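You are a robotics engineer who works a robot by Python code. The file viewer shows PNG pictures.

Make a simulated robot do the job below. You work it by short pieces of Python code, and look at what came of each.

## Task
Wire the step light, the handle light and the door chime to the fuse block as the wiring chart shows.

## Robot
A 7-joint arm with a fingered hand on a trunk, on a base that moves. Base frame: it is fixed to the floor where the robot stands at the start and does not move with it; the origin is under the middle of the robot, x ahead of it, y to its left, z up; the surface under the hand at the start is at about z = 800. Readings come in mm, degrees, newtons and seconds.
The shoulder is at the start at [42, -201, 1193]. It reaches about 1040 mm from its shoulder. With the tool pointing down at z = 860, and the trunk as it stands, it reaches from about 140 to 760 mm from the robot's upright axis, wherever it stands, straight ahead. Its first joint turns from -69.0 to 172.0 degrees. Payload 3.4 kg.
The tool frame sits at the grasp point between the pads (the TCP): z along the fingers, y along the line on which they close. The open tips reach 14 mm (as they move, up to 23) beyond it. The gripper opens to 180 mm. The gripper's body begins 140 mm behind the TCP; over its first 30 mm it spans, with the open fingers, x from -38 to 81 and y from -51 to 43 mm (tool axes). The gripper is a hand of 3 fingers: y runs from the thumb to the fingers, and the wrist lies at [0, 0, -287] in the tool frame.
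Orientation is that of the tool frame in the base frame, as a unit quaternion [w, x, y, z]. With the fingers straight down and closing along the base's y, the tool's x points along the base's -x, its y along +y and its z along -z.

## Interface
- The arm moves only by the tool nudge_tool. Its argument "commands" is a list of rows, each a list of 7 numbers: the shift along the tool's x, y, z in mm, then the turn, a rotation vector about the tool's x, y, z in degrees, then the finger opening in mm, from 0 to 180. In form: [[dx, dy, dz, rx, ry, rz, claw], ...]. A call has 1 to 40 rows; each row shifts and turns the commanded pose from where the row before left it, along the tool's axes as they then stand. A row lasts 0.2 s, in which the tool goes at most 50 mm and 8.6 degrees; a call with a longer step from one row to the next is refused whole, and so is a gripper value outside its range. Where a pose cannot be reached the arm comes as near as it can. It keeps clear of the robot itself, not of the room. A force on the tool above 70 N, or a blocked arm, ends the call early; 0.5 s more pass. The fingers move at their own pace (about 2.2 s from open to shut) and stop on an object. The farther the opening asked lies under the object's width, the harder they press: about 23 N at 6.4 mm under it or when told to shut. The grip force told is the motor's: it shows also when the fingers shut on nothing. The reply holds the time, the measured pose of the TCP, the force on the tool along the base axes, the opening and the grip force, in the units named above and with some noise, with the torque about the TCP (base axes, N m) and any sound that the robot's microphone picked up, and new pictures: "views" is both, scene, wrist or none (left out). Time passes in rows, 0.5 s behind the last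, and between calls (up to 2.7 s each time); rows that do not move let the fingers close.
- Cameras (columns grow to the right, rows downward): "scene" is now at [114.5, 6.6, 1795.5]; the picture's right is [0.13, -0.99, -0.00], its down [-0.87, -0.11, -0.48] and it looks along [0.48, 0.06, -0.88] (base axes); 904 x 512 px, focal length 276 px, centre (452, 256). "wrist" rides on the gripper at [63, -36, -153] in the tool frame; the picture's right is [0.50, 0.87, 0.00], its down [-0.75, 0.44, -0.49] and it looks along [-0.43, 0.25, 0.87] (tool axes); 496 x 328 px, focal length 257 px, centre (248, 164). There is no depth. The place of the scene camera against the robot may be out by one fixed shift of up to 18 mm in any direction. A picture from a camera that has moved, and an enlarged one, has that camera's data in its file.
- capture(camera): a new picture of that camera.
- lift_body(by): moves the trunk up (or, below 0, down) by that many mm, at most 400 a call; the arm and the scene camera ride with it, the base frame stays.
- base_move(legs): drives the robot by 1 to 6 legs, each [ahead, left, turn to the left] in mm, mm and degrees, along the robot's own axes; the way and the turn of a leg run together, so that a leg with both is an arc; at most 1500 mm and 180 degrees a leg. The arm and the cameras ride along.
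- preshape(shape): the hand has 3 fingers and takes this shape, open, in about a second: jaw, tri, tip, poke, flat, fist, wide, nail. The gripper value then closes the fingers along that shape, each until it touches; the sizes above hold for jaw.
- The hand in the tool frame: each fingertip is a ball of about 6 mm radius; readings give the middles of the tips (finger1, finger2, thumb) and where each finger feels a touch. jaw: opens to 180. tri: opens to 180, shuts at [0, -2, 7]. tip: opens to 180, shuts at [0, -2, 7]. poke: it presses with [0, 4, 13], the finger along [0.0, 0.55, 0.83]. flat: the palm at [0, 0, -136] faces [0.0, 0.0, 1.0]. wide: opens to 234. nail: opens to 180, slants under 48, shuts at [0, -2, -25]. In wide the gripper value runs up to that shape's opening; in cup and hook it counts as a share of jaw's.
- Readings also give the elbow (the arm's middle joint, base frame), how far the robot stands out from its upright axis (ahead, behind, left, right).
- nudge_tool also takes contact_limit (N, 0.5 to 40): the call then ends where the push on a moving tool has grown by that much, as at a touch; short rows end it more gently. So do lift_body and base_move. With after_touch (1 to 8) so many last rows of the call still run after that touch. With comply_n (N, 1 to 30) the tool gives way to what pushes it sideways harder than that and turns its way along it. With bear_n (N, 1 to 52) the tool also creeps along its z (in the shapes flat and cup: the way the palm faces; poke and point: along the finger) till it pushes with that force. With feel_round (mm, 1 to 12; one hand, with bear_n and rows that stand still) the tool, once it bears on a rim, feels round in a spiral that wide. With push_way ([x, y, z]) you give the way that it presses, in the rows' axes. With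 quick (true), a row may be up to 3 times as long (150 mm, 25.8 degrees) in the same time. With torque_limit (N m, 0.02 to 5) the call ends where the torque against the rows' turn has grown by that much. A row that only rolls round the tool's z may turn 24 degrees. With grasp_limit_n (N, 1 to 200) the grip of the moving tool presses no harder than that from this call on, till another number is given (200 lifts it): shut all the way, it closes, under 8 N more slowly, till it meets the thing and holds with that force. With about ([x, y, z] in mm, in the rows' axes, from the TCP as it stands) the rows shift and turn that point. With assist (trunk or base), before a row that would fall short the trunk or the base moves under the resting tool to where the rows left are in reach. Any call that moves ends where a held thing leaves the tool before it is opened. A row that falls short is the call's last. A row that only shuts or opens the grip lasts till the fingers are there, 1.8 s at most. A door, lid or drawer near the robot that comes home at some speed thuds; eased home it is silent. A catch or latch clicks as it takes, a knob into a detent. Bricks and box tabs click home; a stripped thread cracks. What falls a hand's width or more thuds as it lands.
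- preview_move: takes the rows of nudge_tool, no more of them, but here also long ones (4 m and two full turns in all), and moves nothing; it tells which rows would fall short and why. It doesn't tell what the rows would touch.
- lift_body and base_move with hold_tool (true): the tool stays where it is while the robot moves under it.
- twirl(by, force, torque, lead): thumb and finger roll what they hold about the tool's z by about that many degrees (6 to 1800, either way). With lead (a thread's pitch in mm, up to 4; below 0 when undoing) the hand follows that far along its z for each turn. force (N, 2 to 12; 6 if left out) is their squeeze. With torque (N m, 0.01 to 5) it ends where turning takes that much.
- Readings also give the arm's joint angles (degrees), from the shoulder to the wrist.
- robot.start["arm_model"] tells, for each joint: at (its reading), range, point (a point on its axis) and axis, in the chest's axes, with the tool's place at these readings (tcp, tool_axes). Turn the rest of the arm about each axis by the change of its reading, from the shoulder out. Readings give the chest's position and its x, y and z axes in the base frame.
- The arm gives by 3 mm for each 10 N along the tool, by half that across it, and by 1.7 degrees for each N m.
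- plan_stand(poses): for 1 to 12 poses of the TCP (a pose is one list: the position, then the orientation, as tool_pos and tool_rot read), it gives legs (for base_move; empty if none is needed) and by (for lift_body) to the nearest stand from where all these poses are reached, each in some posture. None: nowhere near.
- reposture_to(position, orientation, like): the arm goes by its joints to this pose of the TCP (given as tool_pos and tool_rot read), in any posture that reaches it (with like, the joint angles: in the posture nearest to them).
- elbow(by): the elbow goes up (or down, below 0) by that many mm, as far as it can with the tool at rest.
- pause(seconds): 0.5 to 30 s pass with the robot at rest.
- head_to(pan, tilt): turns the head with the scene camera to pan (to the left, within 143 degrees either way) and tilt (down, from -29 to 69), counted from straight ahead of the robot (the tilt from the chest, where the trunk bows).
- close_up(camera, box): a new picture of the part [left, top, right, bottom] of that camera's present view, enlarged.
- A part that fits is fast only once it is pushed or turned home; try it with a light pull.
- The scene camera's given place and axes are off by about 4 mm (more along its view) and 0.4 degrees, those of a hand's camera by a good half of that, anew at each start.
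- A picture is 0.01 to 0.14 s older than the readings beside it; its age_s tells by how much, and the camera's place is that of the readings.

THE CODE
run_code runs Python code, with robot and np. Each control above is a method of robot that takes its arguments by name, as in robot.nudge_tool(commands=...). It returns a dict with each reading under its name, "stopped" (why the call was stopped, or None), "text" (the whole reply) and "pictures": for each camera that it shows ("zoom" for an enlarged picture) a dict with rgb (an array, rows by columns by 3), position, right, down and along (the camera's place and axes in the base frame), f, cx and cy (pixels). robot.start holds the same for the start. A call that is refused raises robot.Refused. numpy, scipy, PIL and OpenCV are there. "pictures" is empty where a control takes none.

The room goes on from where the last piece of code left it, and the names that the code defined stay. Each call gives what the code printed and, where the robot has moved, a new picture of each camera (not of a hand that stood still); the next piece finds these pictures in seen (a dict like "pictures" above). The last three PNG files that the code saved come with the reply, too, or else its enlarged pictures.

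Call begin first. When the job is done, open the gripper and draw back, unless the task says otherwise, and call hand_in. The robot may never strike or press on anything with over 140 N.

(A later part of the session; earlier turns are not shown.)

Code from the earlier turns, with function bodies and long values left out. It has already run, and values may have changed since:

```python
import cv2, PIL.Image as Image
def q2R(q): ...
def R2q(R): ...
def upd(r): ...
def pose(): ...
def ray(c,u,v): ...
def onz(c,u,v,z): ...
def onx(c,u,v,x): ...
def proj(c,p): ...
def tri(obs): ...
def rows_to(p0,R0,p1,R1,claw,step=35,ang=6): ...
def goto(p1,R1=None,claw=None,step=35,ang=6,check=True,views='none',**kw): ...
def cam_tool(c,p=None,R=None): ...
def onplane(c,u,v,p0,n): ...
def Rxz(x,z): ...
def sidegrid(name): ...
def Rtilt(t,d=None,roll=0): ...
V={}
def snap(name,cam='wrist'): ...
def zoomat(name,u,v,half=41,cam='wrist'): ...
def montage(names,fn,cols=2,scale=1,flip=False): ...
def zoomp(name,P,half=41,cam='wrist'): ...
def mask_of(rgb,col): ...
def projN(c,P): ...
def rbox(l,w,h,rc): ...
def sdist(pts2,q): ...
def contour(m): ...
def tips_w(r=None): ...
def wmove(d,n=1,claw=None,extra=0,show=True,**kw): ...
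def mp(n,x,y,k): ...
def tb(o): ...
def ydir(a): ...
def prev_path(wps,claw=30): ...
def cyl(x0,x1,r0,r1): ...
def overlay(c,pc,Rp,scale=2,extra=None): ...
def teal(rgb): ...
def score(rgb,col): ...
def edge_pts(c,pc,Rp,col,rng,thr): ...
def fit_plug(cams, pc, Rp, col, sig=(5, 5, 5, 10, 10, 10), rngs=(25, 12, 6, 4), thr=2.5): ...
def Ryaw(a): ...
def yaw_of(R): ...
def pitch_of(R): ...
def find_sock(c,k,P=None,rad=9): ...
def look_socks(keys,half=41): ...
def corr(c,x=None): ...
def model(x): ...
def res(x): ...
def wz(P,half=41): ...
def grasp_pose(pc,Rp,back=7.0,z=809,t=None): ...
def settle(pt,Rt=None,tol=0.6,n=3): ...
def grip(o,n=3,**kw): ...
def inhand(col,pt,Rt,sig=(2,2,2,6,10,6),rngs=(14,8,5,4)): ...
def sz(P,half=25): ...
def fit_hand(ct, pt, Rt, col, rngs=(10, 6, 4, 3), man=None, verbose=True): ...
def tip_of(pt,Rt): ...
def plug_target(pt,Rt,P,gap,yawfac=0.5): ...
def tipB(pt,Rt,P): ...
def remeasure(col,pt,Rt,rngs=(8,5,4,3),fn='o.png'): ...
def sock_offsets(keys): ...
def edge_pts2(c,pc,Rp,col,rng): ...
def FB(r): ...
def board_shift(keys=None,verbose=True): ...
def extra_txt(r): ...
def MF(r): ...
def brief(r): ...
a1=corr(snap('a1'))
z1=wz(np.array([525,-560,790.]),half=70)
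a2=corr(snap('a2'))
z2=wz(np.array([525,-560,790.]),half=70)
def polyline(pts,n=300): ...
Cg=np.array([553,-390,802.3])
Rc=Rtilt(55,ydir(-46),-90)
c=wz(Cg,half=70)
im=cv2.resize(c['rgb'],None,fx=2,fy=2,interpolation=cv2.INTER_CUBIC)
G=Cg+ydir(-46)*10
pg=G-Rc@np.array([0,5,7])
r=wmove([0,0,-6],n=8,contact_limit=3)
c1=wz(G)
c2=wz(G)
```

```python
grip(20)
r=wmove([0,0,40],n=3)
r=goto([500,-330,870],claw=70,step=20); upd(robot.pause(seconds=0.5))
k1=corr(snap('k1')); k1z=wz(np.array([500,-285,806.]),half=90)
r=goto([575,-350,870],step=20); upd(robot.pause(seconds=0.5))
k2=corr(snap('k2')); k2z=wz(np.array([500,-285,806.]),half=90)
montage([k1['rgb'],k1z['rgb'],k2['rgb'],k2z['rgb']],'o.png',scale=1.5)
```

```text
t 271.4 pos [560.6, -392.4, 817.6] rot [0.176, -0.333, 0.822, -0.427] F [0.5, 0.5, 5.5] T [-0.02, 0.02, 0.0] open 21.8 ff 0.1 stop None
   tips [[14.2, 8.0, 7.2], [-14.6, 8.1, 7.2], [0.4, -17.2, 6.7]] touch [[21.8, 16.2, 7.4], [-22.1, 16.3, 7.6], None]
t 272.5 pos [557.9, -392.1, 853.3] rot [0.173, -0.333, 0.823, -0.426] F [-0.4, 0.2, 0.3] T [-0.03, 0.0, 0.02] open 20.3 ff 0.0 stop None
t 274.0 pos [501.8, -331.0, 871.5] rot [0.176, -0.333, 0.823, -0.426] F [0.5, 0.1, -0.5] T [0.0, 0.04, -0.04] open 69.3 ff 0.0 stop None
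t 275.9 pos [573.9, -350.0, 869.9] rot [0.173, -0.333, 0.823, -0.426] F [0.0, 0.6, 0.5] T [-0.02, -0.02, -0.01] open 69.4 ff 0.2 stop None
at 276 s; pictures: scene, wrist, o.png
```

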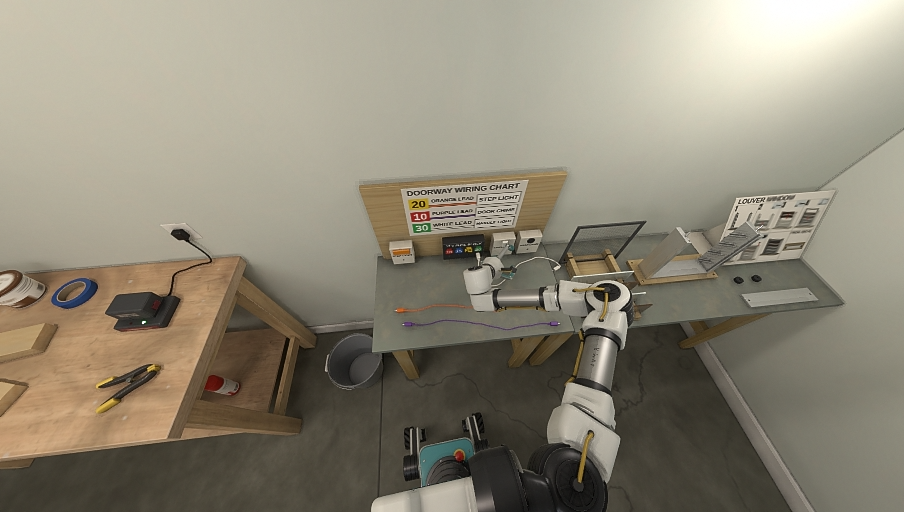

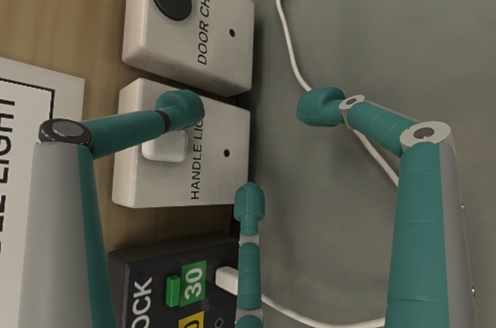

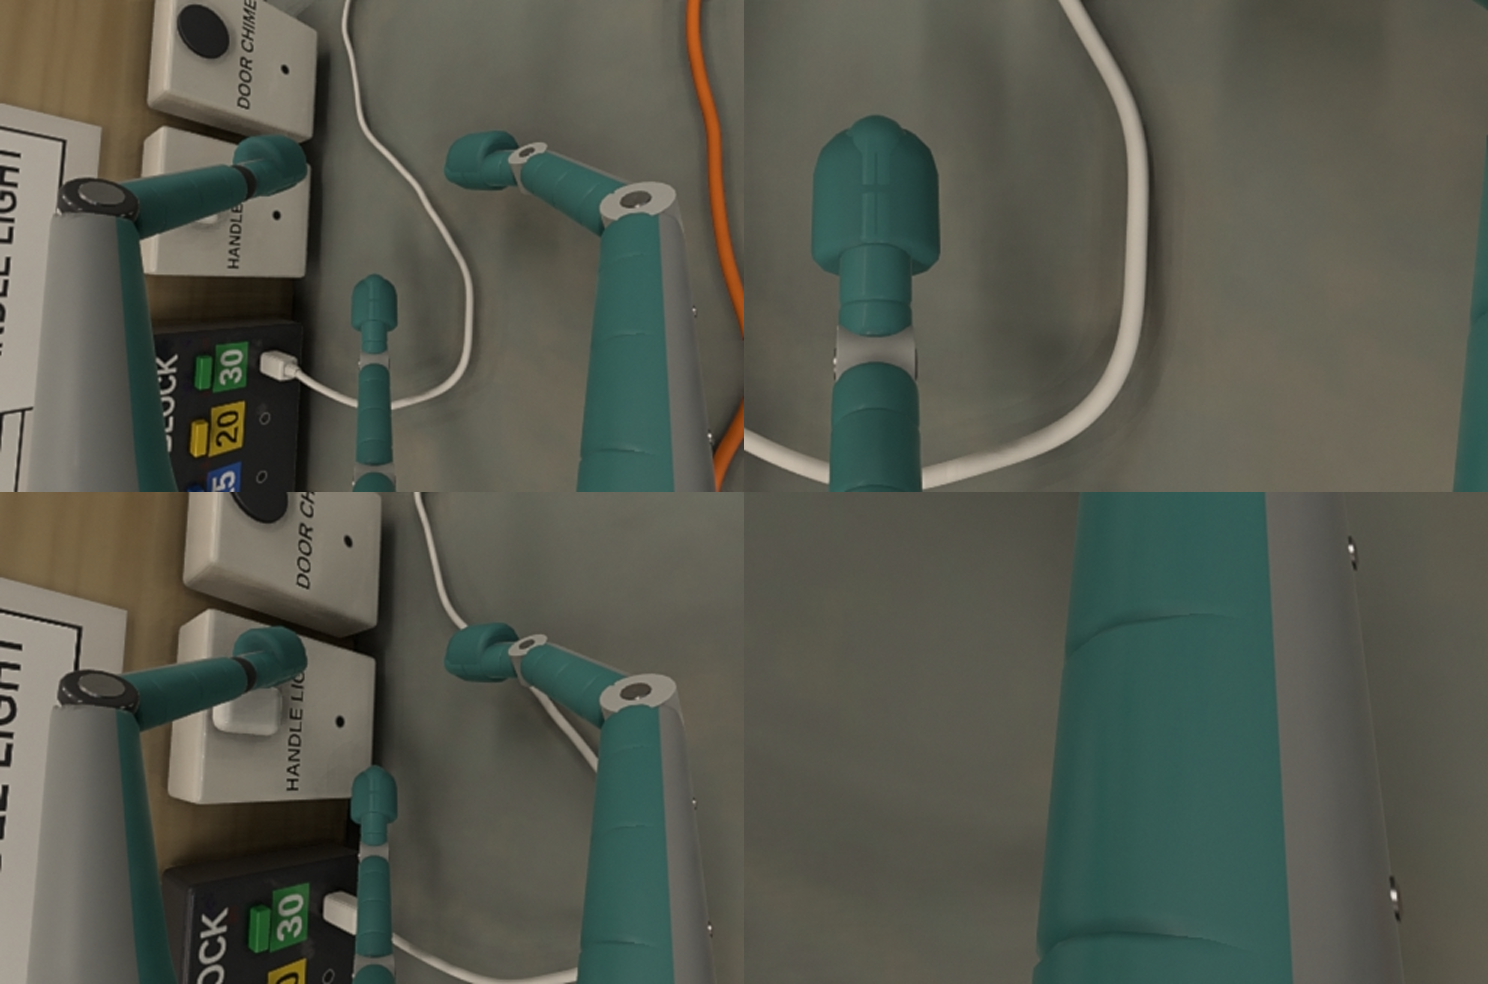

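```python
r=goto([450,-330,865],step=20); upd(robot.pause(seconds=0.5))
k3=corr(snap('k3')); k3z=wz(np.array([510,-305,806.]),half=90)
from scipy.ndimage import distance_transform_edt, maximum_filter
def ridge(c,sig):
    g=c['rgb'][...,0].astype(np.float32); a=cv2.GaussianBlur(g,(0,0),sig); return a-cv2.GaussianBlur(g,(0,0),sig*3)
def cord_mask(c):
    rgb=c['rgb'].astype(int); return ((rgb[...,0]>135)&(rgb[...,0]>rgb[...,1])).astype(np.uint8)
def centerline(c):
    dt=distance_transform_edt(cv2.resize(cord_mask(c)*255,None,fx=3,fy=3,interpolation=cv2.INTER_LINEAR)>127); dt=cv2.GaussianBlur(dt,(0,0),2)
    m=(dt>4)&(((dt>=np.roll(dt,2,0))&(dt>=np.roll(dt,-2,0))&(dt>=np.roll(dt,1,0))&(dt>=np.roll(dt,-1,0))&(2*dt-np.roll(dt,4,0)-np.roll(dt,-4,0)>2))|((dt>=np.roll(dt,1,1))&(dt>=np.roll(dt,-1,1))&(2*dt-np.roll(dt,4,1)-np.roll(dt,-4,1)>2)))
    v,u=np.nonzero(m); return np.c_[u+.5,v+.5]/3
A=centerline(k1z); Bq=centerline(k3z)
from scipy.spatial import cKDTree
T=cKDTree(Bq); A=A[np.argsort(A[:,1])]
for u,v in A[::len(A)//24]:
    o,d=ray(k1z,u,v); zs=np.arange(795,850,0.25); Pz=o+np.outer((zs-o[2])/d[2],d); dd,_=T.query(projN(k3z,Pz)); i=dd.argmin()
    print((round(u),round(v)),Pz[i].round(1),round(dd[i],1),'width',(dd<dd[i]+1).sum()*0.25)
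montage([k3['rgb'],k3z['rgb']],'o.png',scale=1.5)
```

```text
t 278.4 pos [450.7, -329.1, 866.0] rot [0.173, -0.333, 0.823, -0.427] F [-0.5, -0.7, 0.4] T [0.0, -0.05, -0.01] open 69.4 ff 0.1 stop None
(212, 0) [ 517.7 -336.4  796.5] 0.1 width 3.5
(224, 15) [ 509.9 -330.3  801. ] 0.1 width 4.25
(237, 36) [ 505.3 -323.4  801.5] 0.2 width 4.25
(248, 56) [ 502.2 -316.9  800.5] 0.1 width 4.0
(256, 77) [ 499.1 -310.5  801.2] 0.1 width 4.0
(260, 98) [ 500.1 -304.3  797.8] 0.2 width 4.25
(262, 116) [ 498.8 -298.7  799.5] 14.4 width 13.0
(262, 127) [ 498.6 -295.6  800. ] 23.5 width 15.75
(262, 137) [ 498.1 -292.6  801. ] 32.5 width 18.25
(262, 148) [ 497.5 -289.7  802.2] 41.5 width 20.75
(262, 168) [ 498.3 -283.8  801.5] 24.6 width 17.25
(260, 188) [ 498.4 -277.9  802.2] 6.8 width 11.75
(259, 208) [ 496.5 -272.8  806.5] 0.1 width 3.25
(256, 228) [ 499.1 -266.6  804.5] 0.1 width 3.75
(248, 248) [ 501.7 -260.4  804.5] 4.0 width 9.25
(237, 266) [ 477.2 -266.1  847.5] 0.1 width 2.5
(222, 280) [ 484.4 -261.   843. ] 4.5 width 6.5
(206, 292) [ 496.6 -254.4  832.8] 16.4 width 14.25
(8, 297) [ 557.1 -245.4  849.8] 13.9 width 2.25
(17, 302) [ 552.9 -244.8  849.8] 20.8 width 1.75
(27, 306) [ 548.4 -244.5  849.8] 27.9 width 1.75
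(163, 309) [ 542.3 -233.7  795. ] 39.8 width 12.75
(151, 312) [ 547.6 -231.7  795. ] 46.1 width 7.25
(138, 314) [ 553.4 -229.7  795. ] 53.5 width 5.25
(124, 321) [ 560.1 -226.2  795. ] 65.0 width 4.75
at 279 s; pictures: scene, wrist, o.png
```

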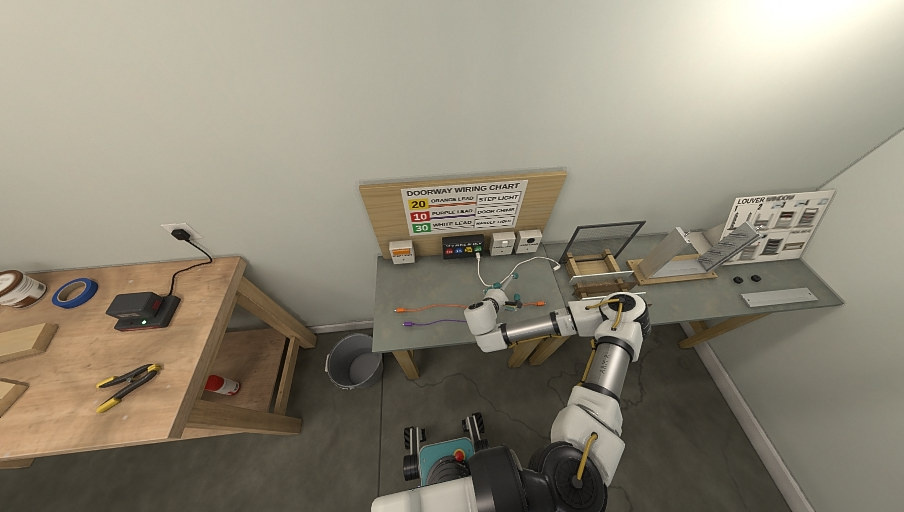

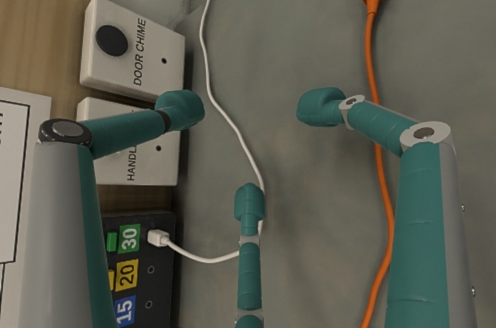

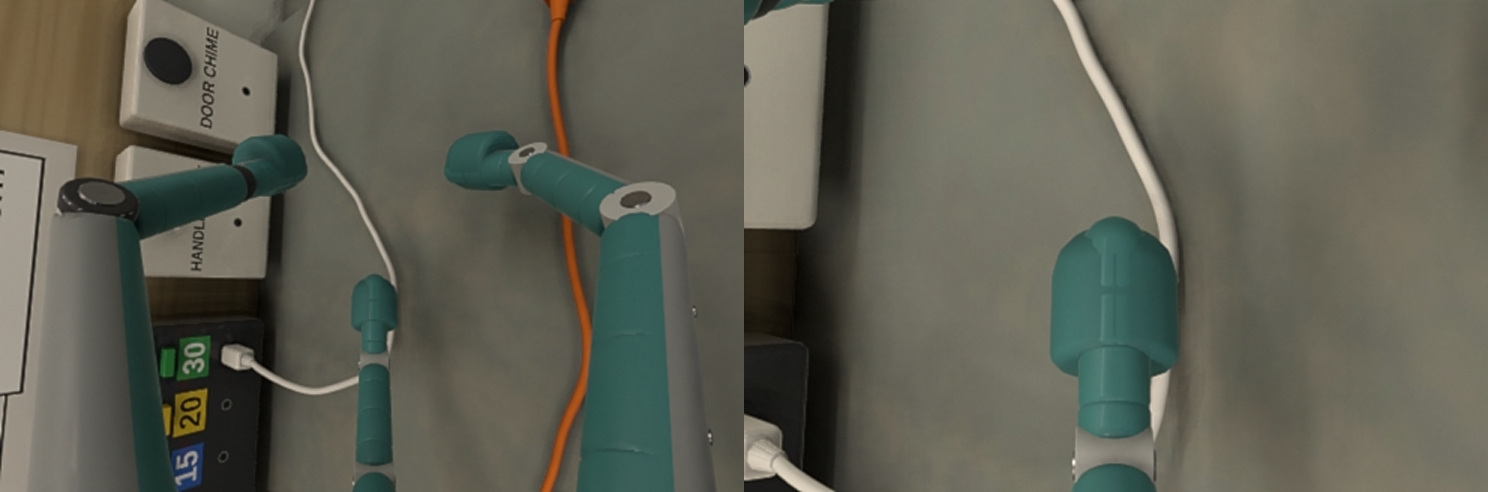

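```python
r=goto(pg+[0,0,35],Rc,claw=22,step=20)
r=goto(pg+[0,0,12],Rc,step=10); settle(pg+[0,0,12],Rc,n=2)
r=wmove([0,0,-16],n=16,contact_limit=2)
grip(10)
for i in range(8):
    r=wmove([0,0,-1.5],n=2,extra=2,show=False); print(MF(r),tips_w()[:,2],r['tool_pos'])
    if MF(r)[2]>13: break
print(r['fingertips'],r.get('touch'))
c1=wz(G)
grip(0,n=4); print(tips_w())
c2=wz(G)
montage([c1['rgb'],c2['rgb']],'o.png',scale=1.5)
```

```text
t 280.8 pos [556.8, -394.3, 847.8] rot [0.172, -0.332, 0.824, -0.426] F [-0.4, 0.1, -0.2] T [0.02, 0.01, 0.01] open 22.4 ff 0.1 stop None
t 281.9 pos [557.5, -397.5, 829.5] rot [0.173, -0.332, 0.821, -0.431] F [-0.4, -0.2, 0.5] T [-0.02, 0.0, 0.02] open 22.4 ff 0.0 stop None
t 283.2 pos [556.8, -395.8, 826.6] rot [0.172, -0.332, 0.824, -0.425] F [-1.2, 0.2, -0.1] T [-0.02, 0.03, 0.03] open 22.4 ff 0.1 stop None
t 286.2 pos [558.9, -395.5, 817.9] rot [0.173, -0.332, 0.824, -0.425] F [-0.5, -1.3, 0.8] T [0.04, 0.04, 0.05] open 22.4 ff 0.0 stop stopped in row 12: the force on the tool changed by as much as was asked; the commanded pose now lies on the row's line, as far along as the tool got
t 287.9 pos [559.1, -393.9, 816.5] rot [0.173, -0.332, 0.824, -0.425] F [0.3, -0.8, 0.1] T [-0.01, -0.02, -0.02] open 11.0 ff 0.1 stop None
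   tips [[9.8, 5.4, 6.7], [-9.4, 5.5, 7.3], [0.6, -10.6, 6.4]] touch None
[-0.4 -0.1 -0.2] [807.32 807.2  820.24] [560.3, -395.0, 815.3]
[-0.4  0.6  1.2] [807.12 807.   820.04] [560.1, -395.0, 815.1]
[0.1 0.2 4. ] [807.2  806.72 819.16] [558.7, -394.5, 814.2]
[-0.9 -0.   6.8] [805.47 806.36 819.37] [558.6, -394.9, 814.4]
[-1.5 -0.2  9.1] [805.67 806.5  819.57] [558.8, -394.6, 814.6]
[-1.9 -1.  11.6] [805.37 806.2  819.29] [559.1, -394.5, 814.3]
[-3.5 -0.3 13.9] [805.61 806.38 819.52] [558.7, -394.7, 814.5]
[[10.4, 5.2, 8.1], [-9.6, 5.0, 7.0], [0.6, -10.6, 6.4]] [[16.9, 12.3, 7.8], [-17.7, 12.8, 6.6], None]
t 296.3 pos [559.7, -395.5, 812.0] rot [0.174, -0.332, 0.823, -0.427] F [-0.5, -0.2, 7.7] T [-0.04, -0.01, 0.0] open 0.0 ff 23.4 stop None
   tips [[5.4, 0.4, 8.1], [-4.5, 0.8, 7.2], [0.6, -4.7, 8.3]] touch None
[[ 560.27 -403.84  807.  ]
 [ 566.72 -396.27  807.22]
 [ 565.87 -402.74  811.07]]
at 296 s; pictures: scene, wrist, o.png
```

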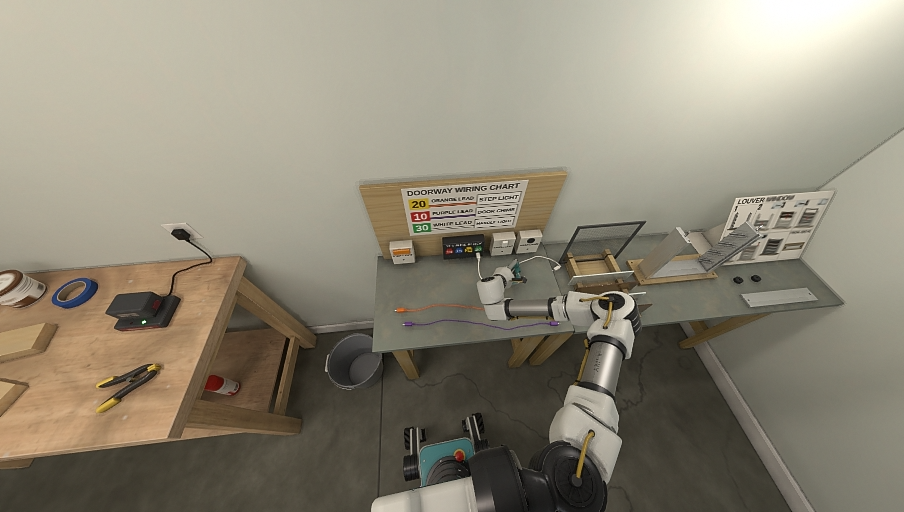

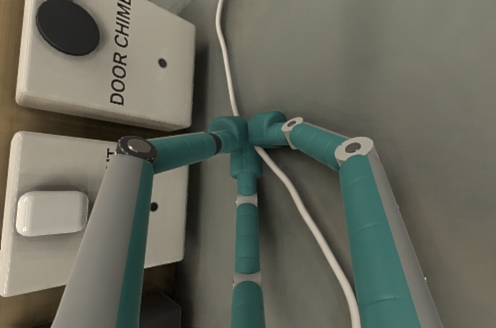

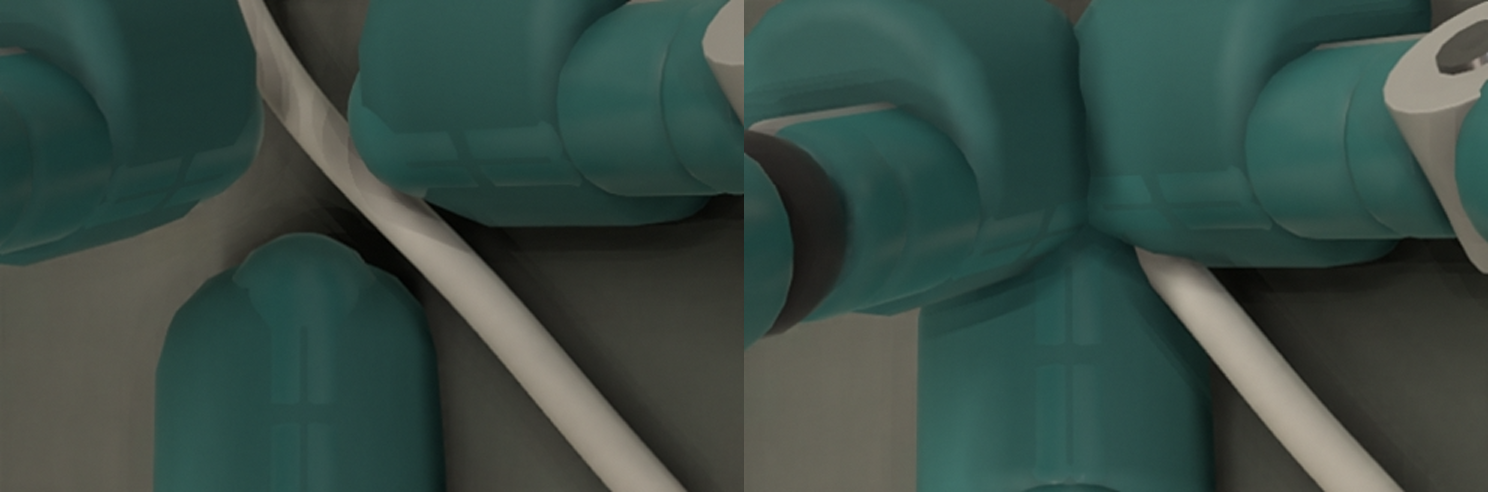

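```python
r=wmove([0,0,30],n=8,extra=1); print(r['fingertips'],r.get('touch'))
s=sz(np.array([560,-400,820.]),half=50); Image.fromarray(s['rgb']).save('o.png')
```

```text
t 298.5 pos [558.3, -396.1, 837.5] rot [0.172, -0.333, 0.824, -0.425] F [-0.4, -0.7, -1.2] T [-0.03, 0.04, -0.02] open 0.0 ff 22.9 stop None
[[5.3, 2.2, 7.6], [-4.8, 2.6, 7.9], [-0.3, -3.2, 7.4]] None
at 299 s; pictures: scene, wrist, o.png
```

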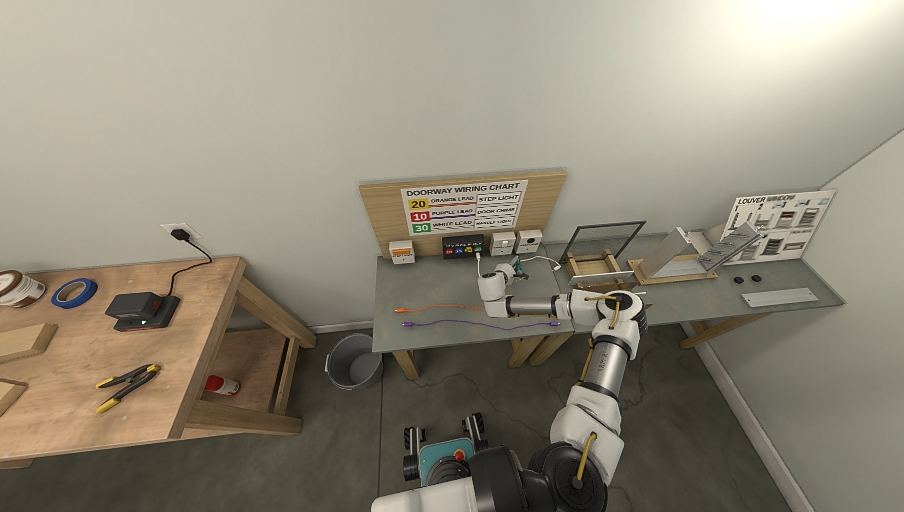

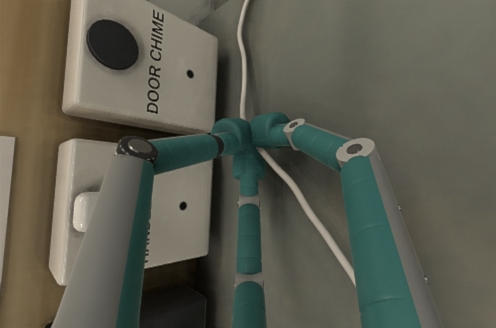

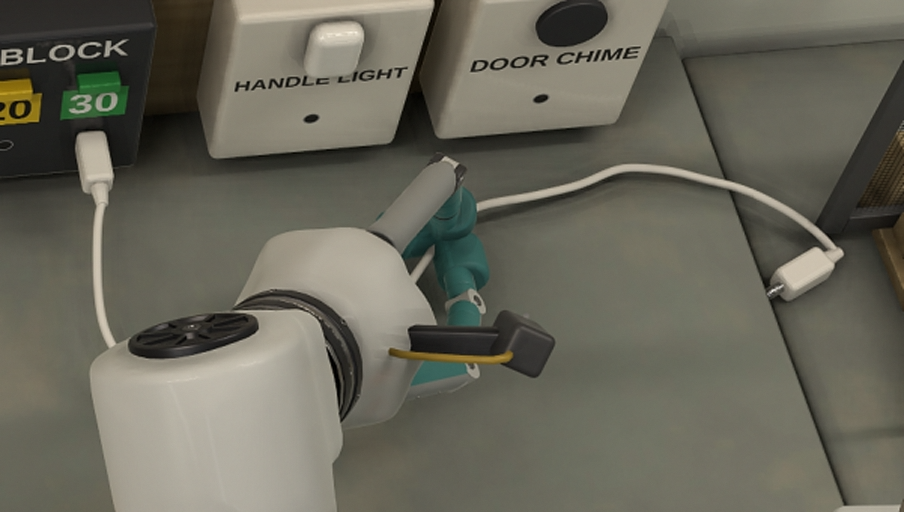

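```python
r=wmove([-15,5,70],n=14,extra=1,contact_limit=4); print(r['fingertips'],r.get('touch'))
s=sz(np.array([540,-440,840.]),half=60); Image.fromarray(s['rgb']).save('o.png')
```

```text
t 301.8 pos [544.9, -389.8, 905.8] rot [0.172, -0.333, 0.824, -0.425] F [-0.5, -0.1, -0.3] T [0.0, -0.01, 0.02] open 0.0 ff 23.3 stop None
[[5.5, 0.8, 8.5], [-4.8, 2.6, 7.9], [-0.3, -3.2, 7.4]] None
at 302 s; pictures: scene, wrist, o.png
```

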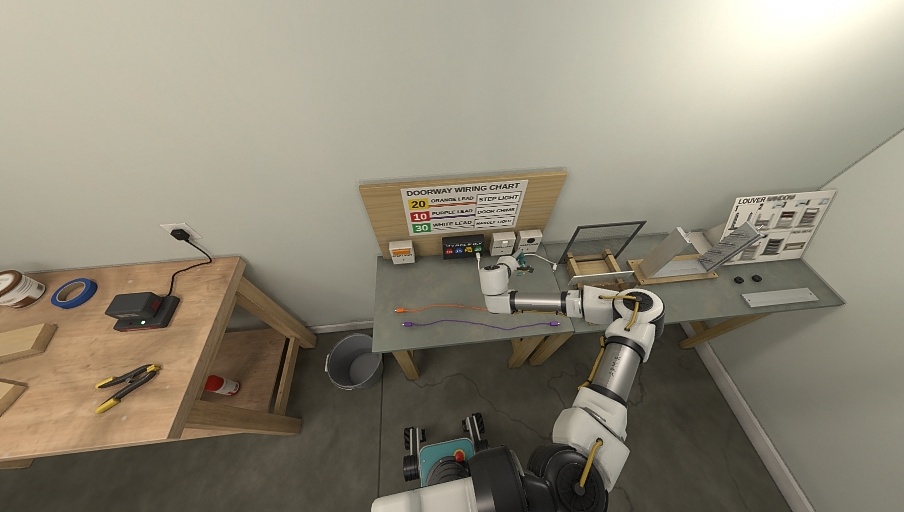

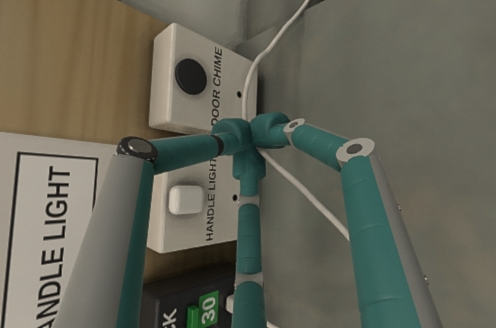

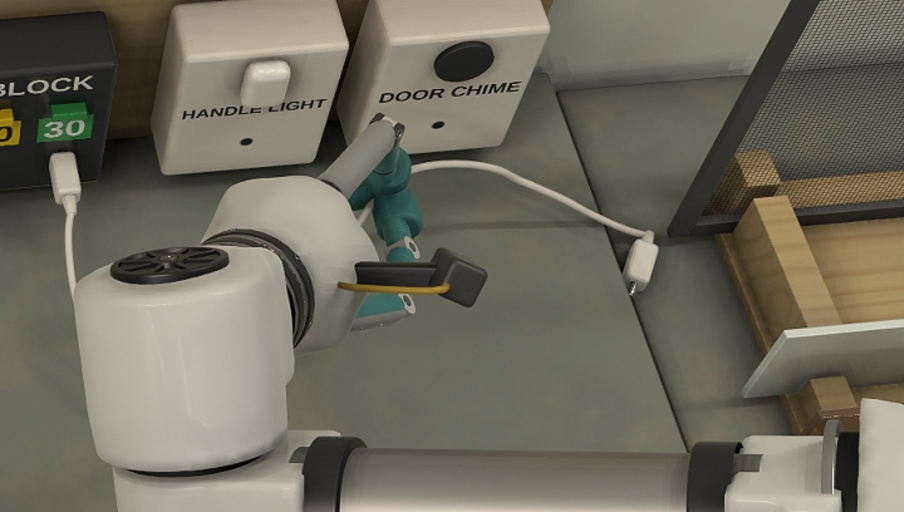

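```python
r=wmove([-25,5,70],n=14,extra=1,contact_limit=4); print(r['fingertips'],r.get('touch'))
s=sz(np.array([540,-440,860.]),half=60); Image.fromarray(s['rgb']).save('o.png')
```

```text
t 305.2 pos [519.8, -384.2, 976.9] rot [0.172, -0.333, 0.824, -0.425] F [-0.3, -0.3, -0.1] T [-0.02, 0.02, -0.01] open 0.0 ff 22.7 stop None
[[5.5, 1.8, 8.1], [-4.8, 2.6, 7.9], [-0.3, -3.2, 7.4]] None
at 305 s; pictures: scene, wrist, o.png
```

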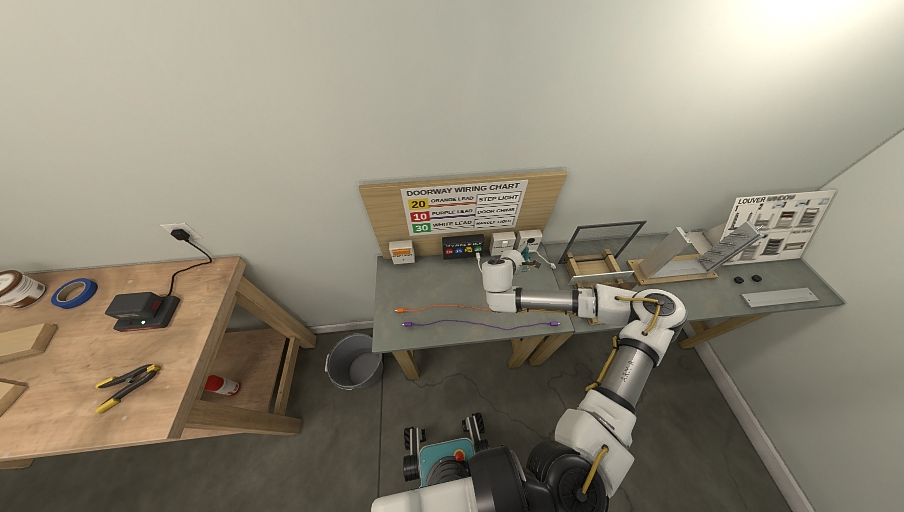

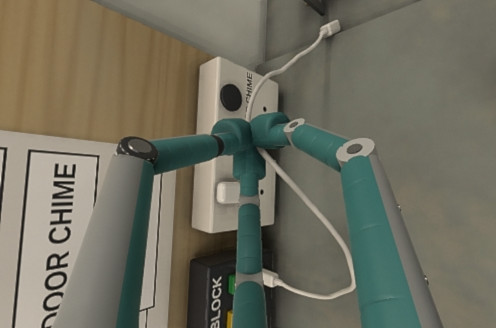

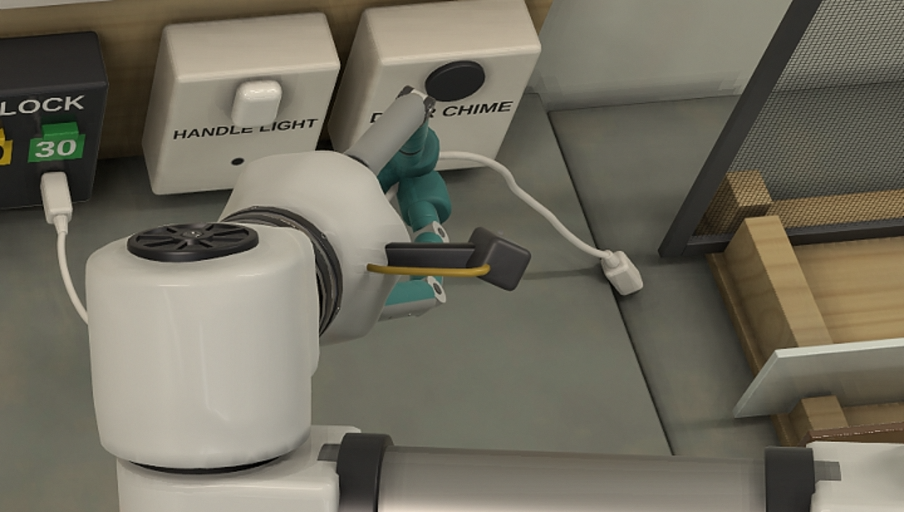

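```python
r=wmove([-10,45,15],n=10,extra=1,contact_limit=4)
s=sz(np.array([540,-440,860.]),half=60); Image.fromarray(s['rgb']).save('o.png')
r=goto([495,-280,945],Rtilt(55,ydir(-60),-90),step=6,ang=2)
s=sz(np.array([540,-400,860.]),half=60); Image.fromarray(s['rgb']).save('o2.png')
```

```text
t 307.7 pos [507.3, -340.1, 992.6] rot [0.171, -0.333, 0.824, -0.425] F [0.2, 1.6, -0.5] T [-0.03, 0.0, 0.01] open 0.0 ff 23.1 stop None
t 311.2 pos [495.5, -277.5, 943.2] rot [0.121, -0.231, 0.856, -0.445] F [0.2, 0.0, 0.7] T [0.01, -0.02, -0.03] open 0.0 ff 22.8 stop None
at 311 s; pictures: scene, wrist, o.png, o2.png
```

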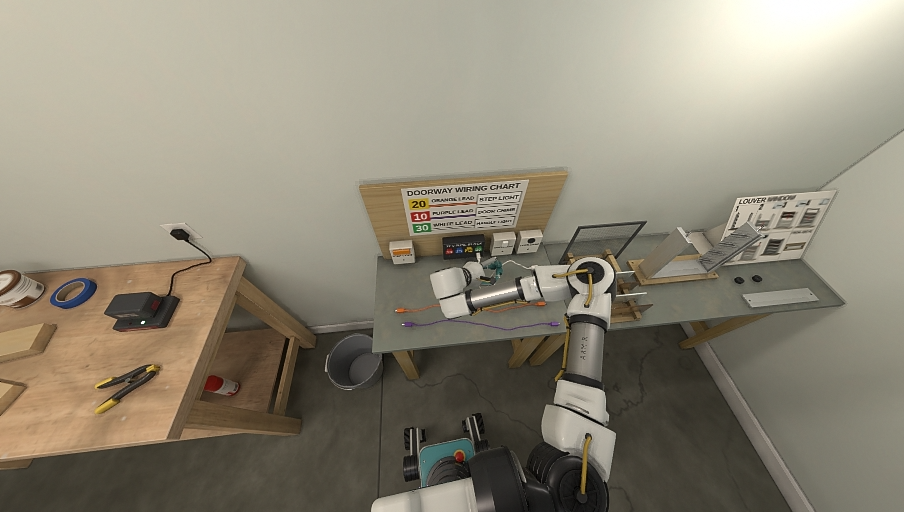

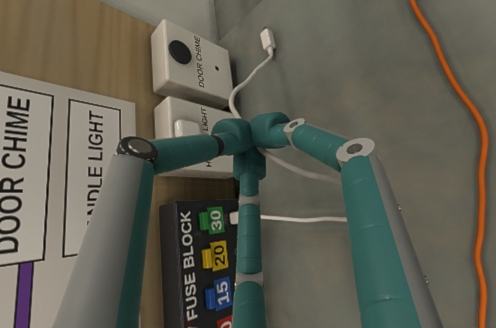

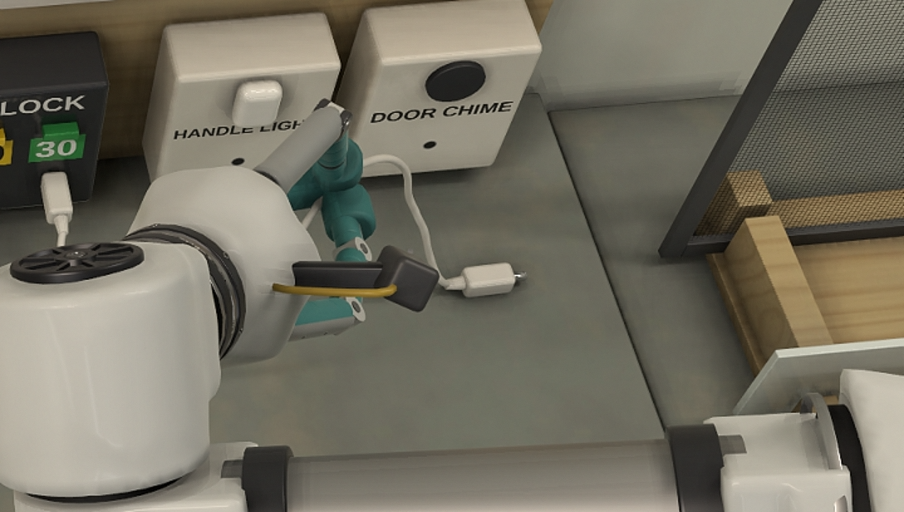

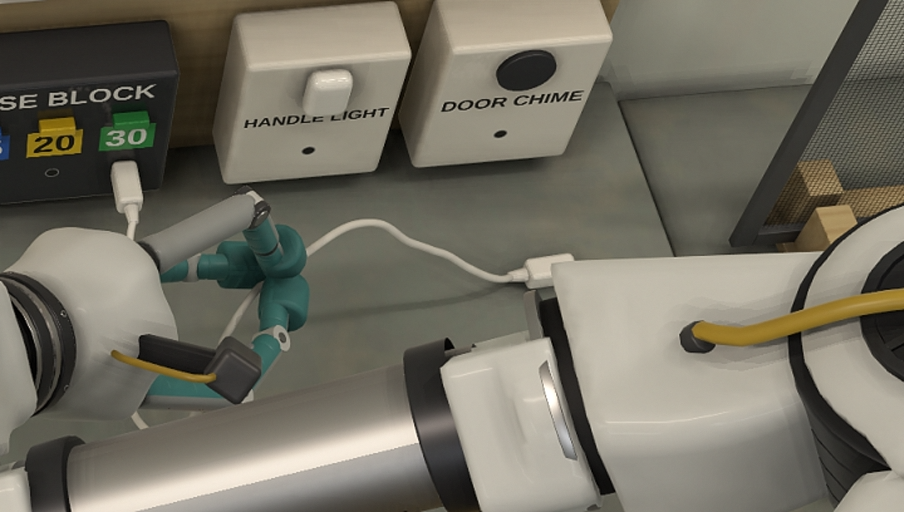

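```python
r=goto([500,-205,885],Rtilt(55,ydir(-75),-90),step=6,ang=2)
s=sz(np.array([520,-280,820.]),half=85); Image.fromarray(s['rgb']).save('o.png'); print(r['joint angles'],r['elbow'])
```

```text
t 315.0 pos [500.4, -207.5, 885.8] rot [0.061, -0.121, 0.879, -0.458] F [0.5, 0.1, -0.6] T [0.02, -0.01, -0.01] open 0.0 ff 23.3 stop None
[101.9, 14.1, -124.6, 97.9, 72.3, -107.9, -21.9] [288.8, -270.0, 1222.7]
at 315 s; pictures: scene, wrist, o.png
```

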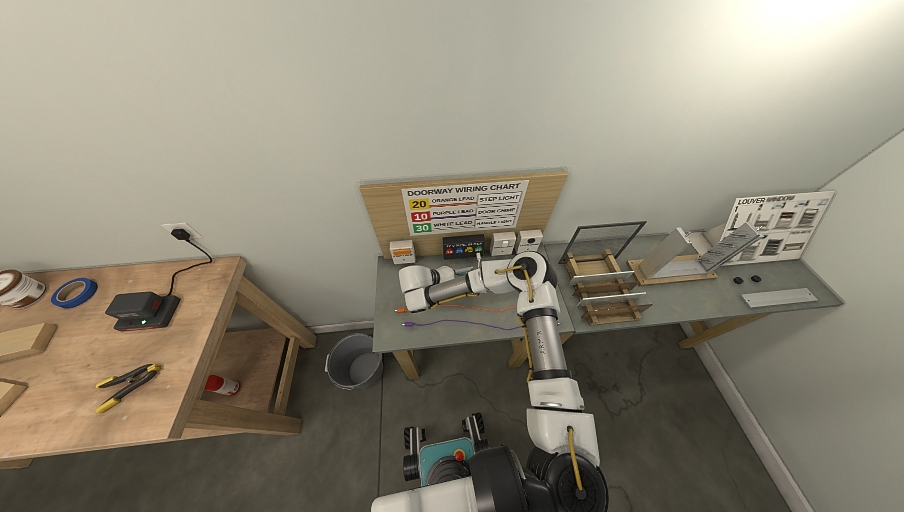

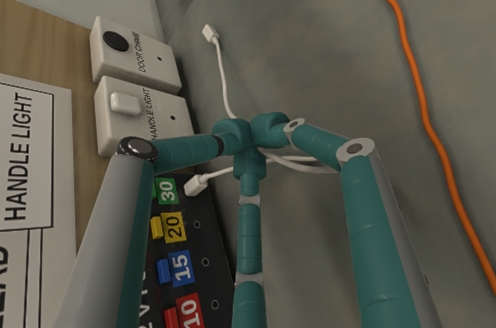

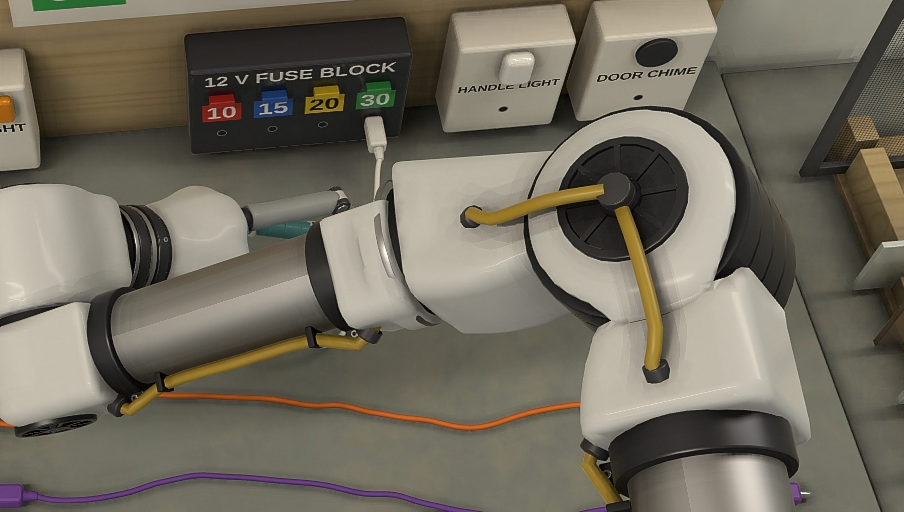

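```python
r=goto([490,-200,838],step=6,ang=2); a=corr(snap('t'))
grip(24,n=4)
r=wmove([0,0,70],n=7,contact_limit=3)
b_=corr(snap('t'))
r=goto([490,-120,960],Rtilt(55,ydir(0),-90),claw=50,step=20,ang=5)
r=goto([470,20,930],Rtilt(55,ydir(83),-90),step=20,ang=5)
s=sz(np.array([500,-350,820.]),half=85); Image.fromarray(s['rgb']).save('o.png')
montage([a['rgb'],b_['rgb']],'o2.png',scale=1.5)
```

```text
t 317.2 pos [491.7, -200.0, 838.9] rot [0.061, -0.121, 0.879, -0.458] F [-0.1, 0.4, 0.3] T [-0.03, 0.01, 0.04] open 0.0 ff 23.3 stop None
t 318.9 pos [491.7, -200.0, 838.7] rot [0.062, -0.121, 0.879, -0.458] F [0.3, -0.1, -0.2] T [-0.03, -0.01, 0.01] open 23.4 ff 0.1 stop None
   tips [[16.4, 8.7, 6.9], [-16.2, 9.0, 6.8], [0.5, -17.4, 6.8]] touch None
t 322.5 pos [490.4, -199.9, 908.3] rot [0.059, -0.116, 0.88, -0.457] F [-0.7, 0.3, 0.6] T [0.01, 0.0, 0.0] open 23.7 ff 0.0 stop None
t 326.3 pos [489.1, -120.3, 959.8] rot [-0.327, 0.627, -0.627, 0.326] F [-0.2, -0.2, -0.7] T [0.0, 0.03, 0.01] open 49.2 ff 0.1 stop None
t 330.3 pos [470.0, 21.5, 930.4] rot [-0.462, 0.885, -0.052, 0.028] F [-0.6, -0.3, -0.6] T [0.03, 0.01, -0.01] open 49.3 ff 0.1 stop None
at 330 s; pictures: scene, wrist, o.png, o2.png
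```

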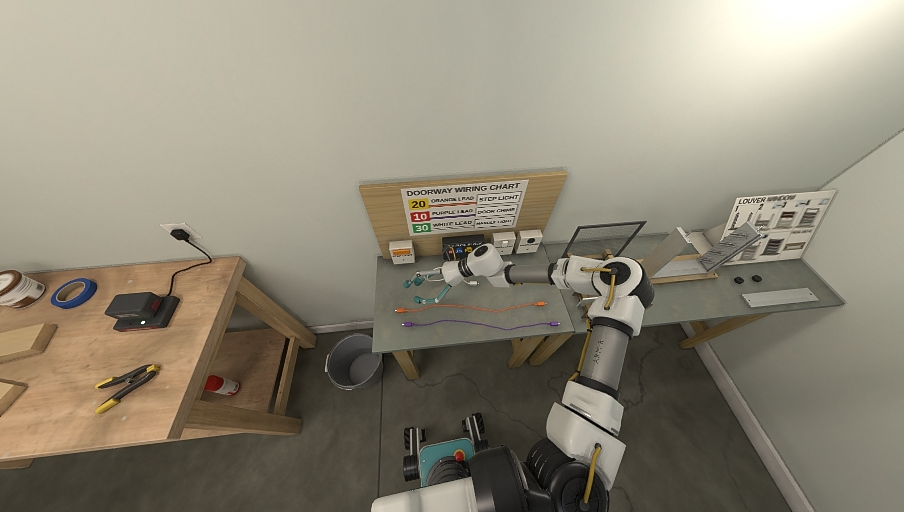

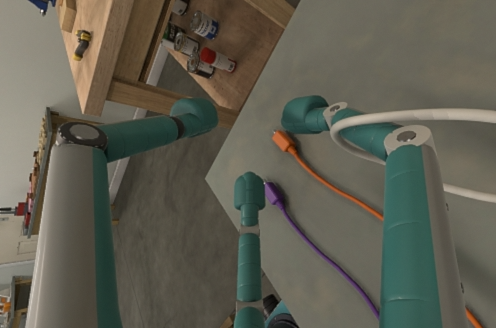

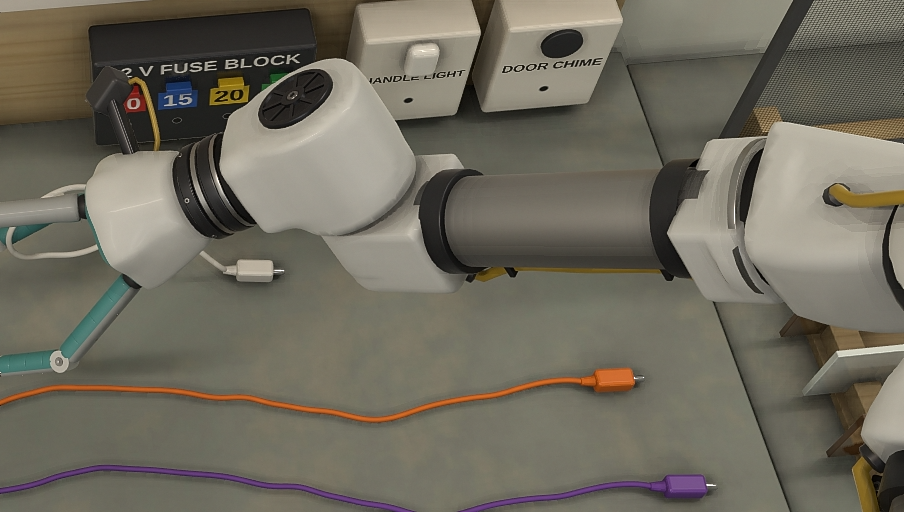

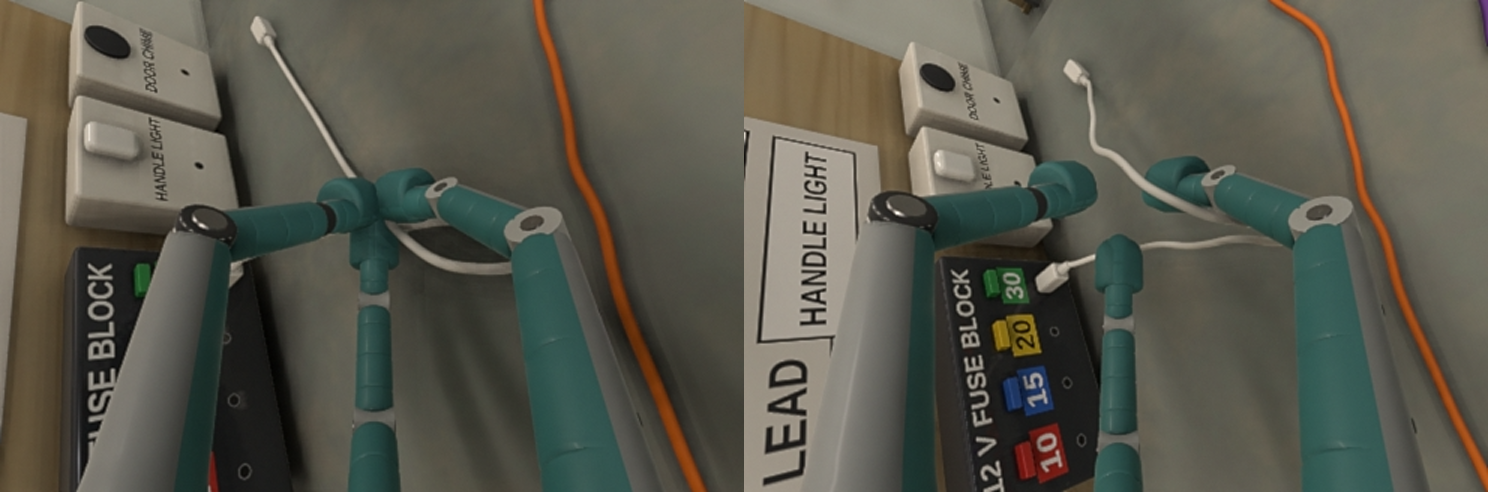

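```python
r=goto([490,-20,880],Rtilt(15,ydir(83),-90),step=6,ang=3)
s=sz(np.array([520,-150,820.]),half=85); Image.fromarray(s['rgb']).save('o.png')
```

```text
t 333.8 pos [490.6, -22.2, 880.4] rot [-0.127, 0.99, -0.062, 0.007] F [-1.5, 0.2, -1.1] T [0.02, 0.02, 0.01] open 49.6 ff 0.1 stop None
at 334 s; pictures: scene, wrist, o.png
```

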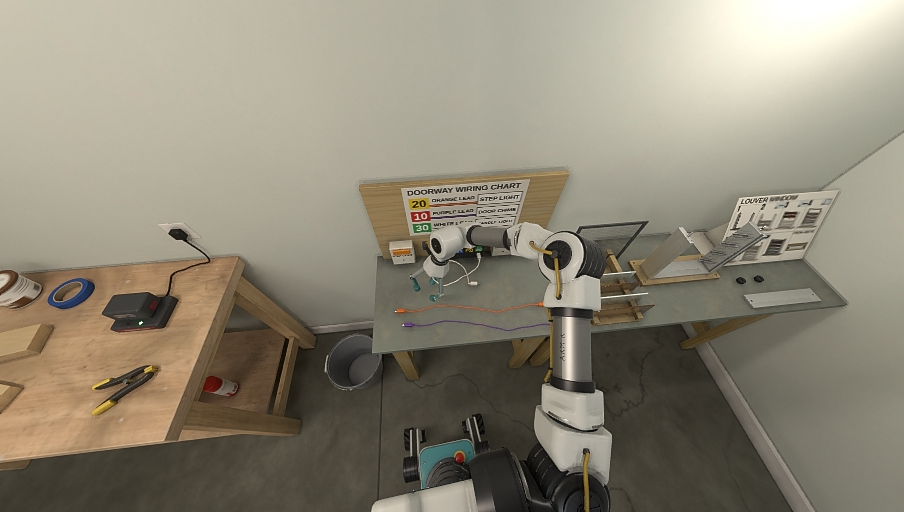

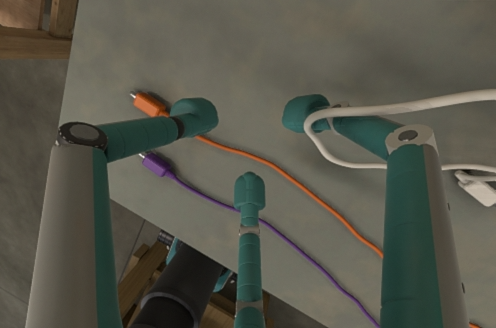

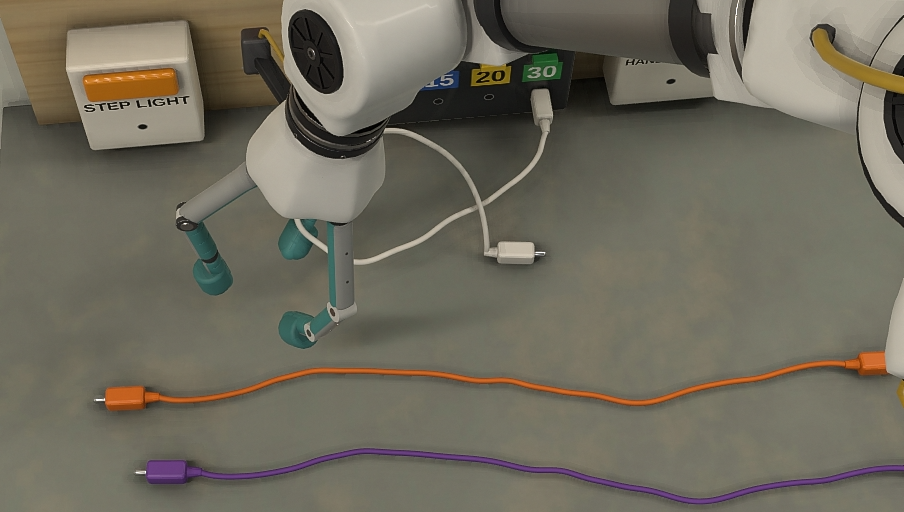

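```python
r=goto([495,-45,845],Rtilt(0,ydir(83),-90),step=5,ang=3)
s=sz(np.array([520,-150,820.]),half=70); Image.fromarray(s['rgb']).save('o.png')
```

```text
t 336.3 pos [493.7, -44.2, 845.3] rot [-0.001, 0.998, -0.062, 0.001] F [0.4, 0.6, -0.8] T [-0.01, 0.03, 0.01] open 49.6 ff 0.1 stop None
at 336 s; pictures: scene, wrist, o.png
```

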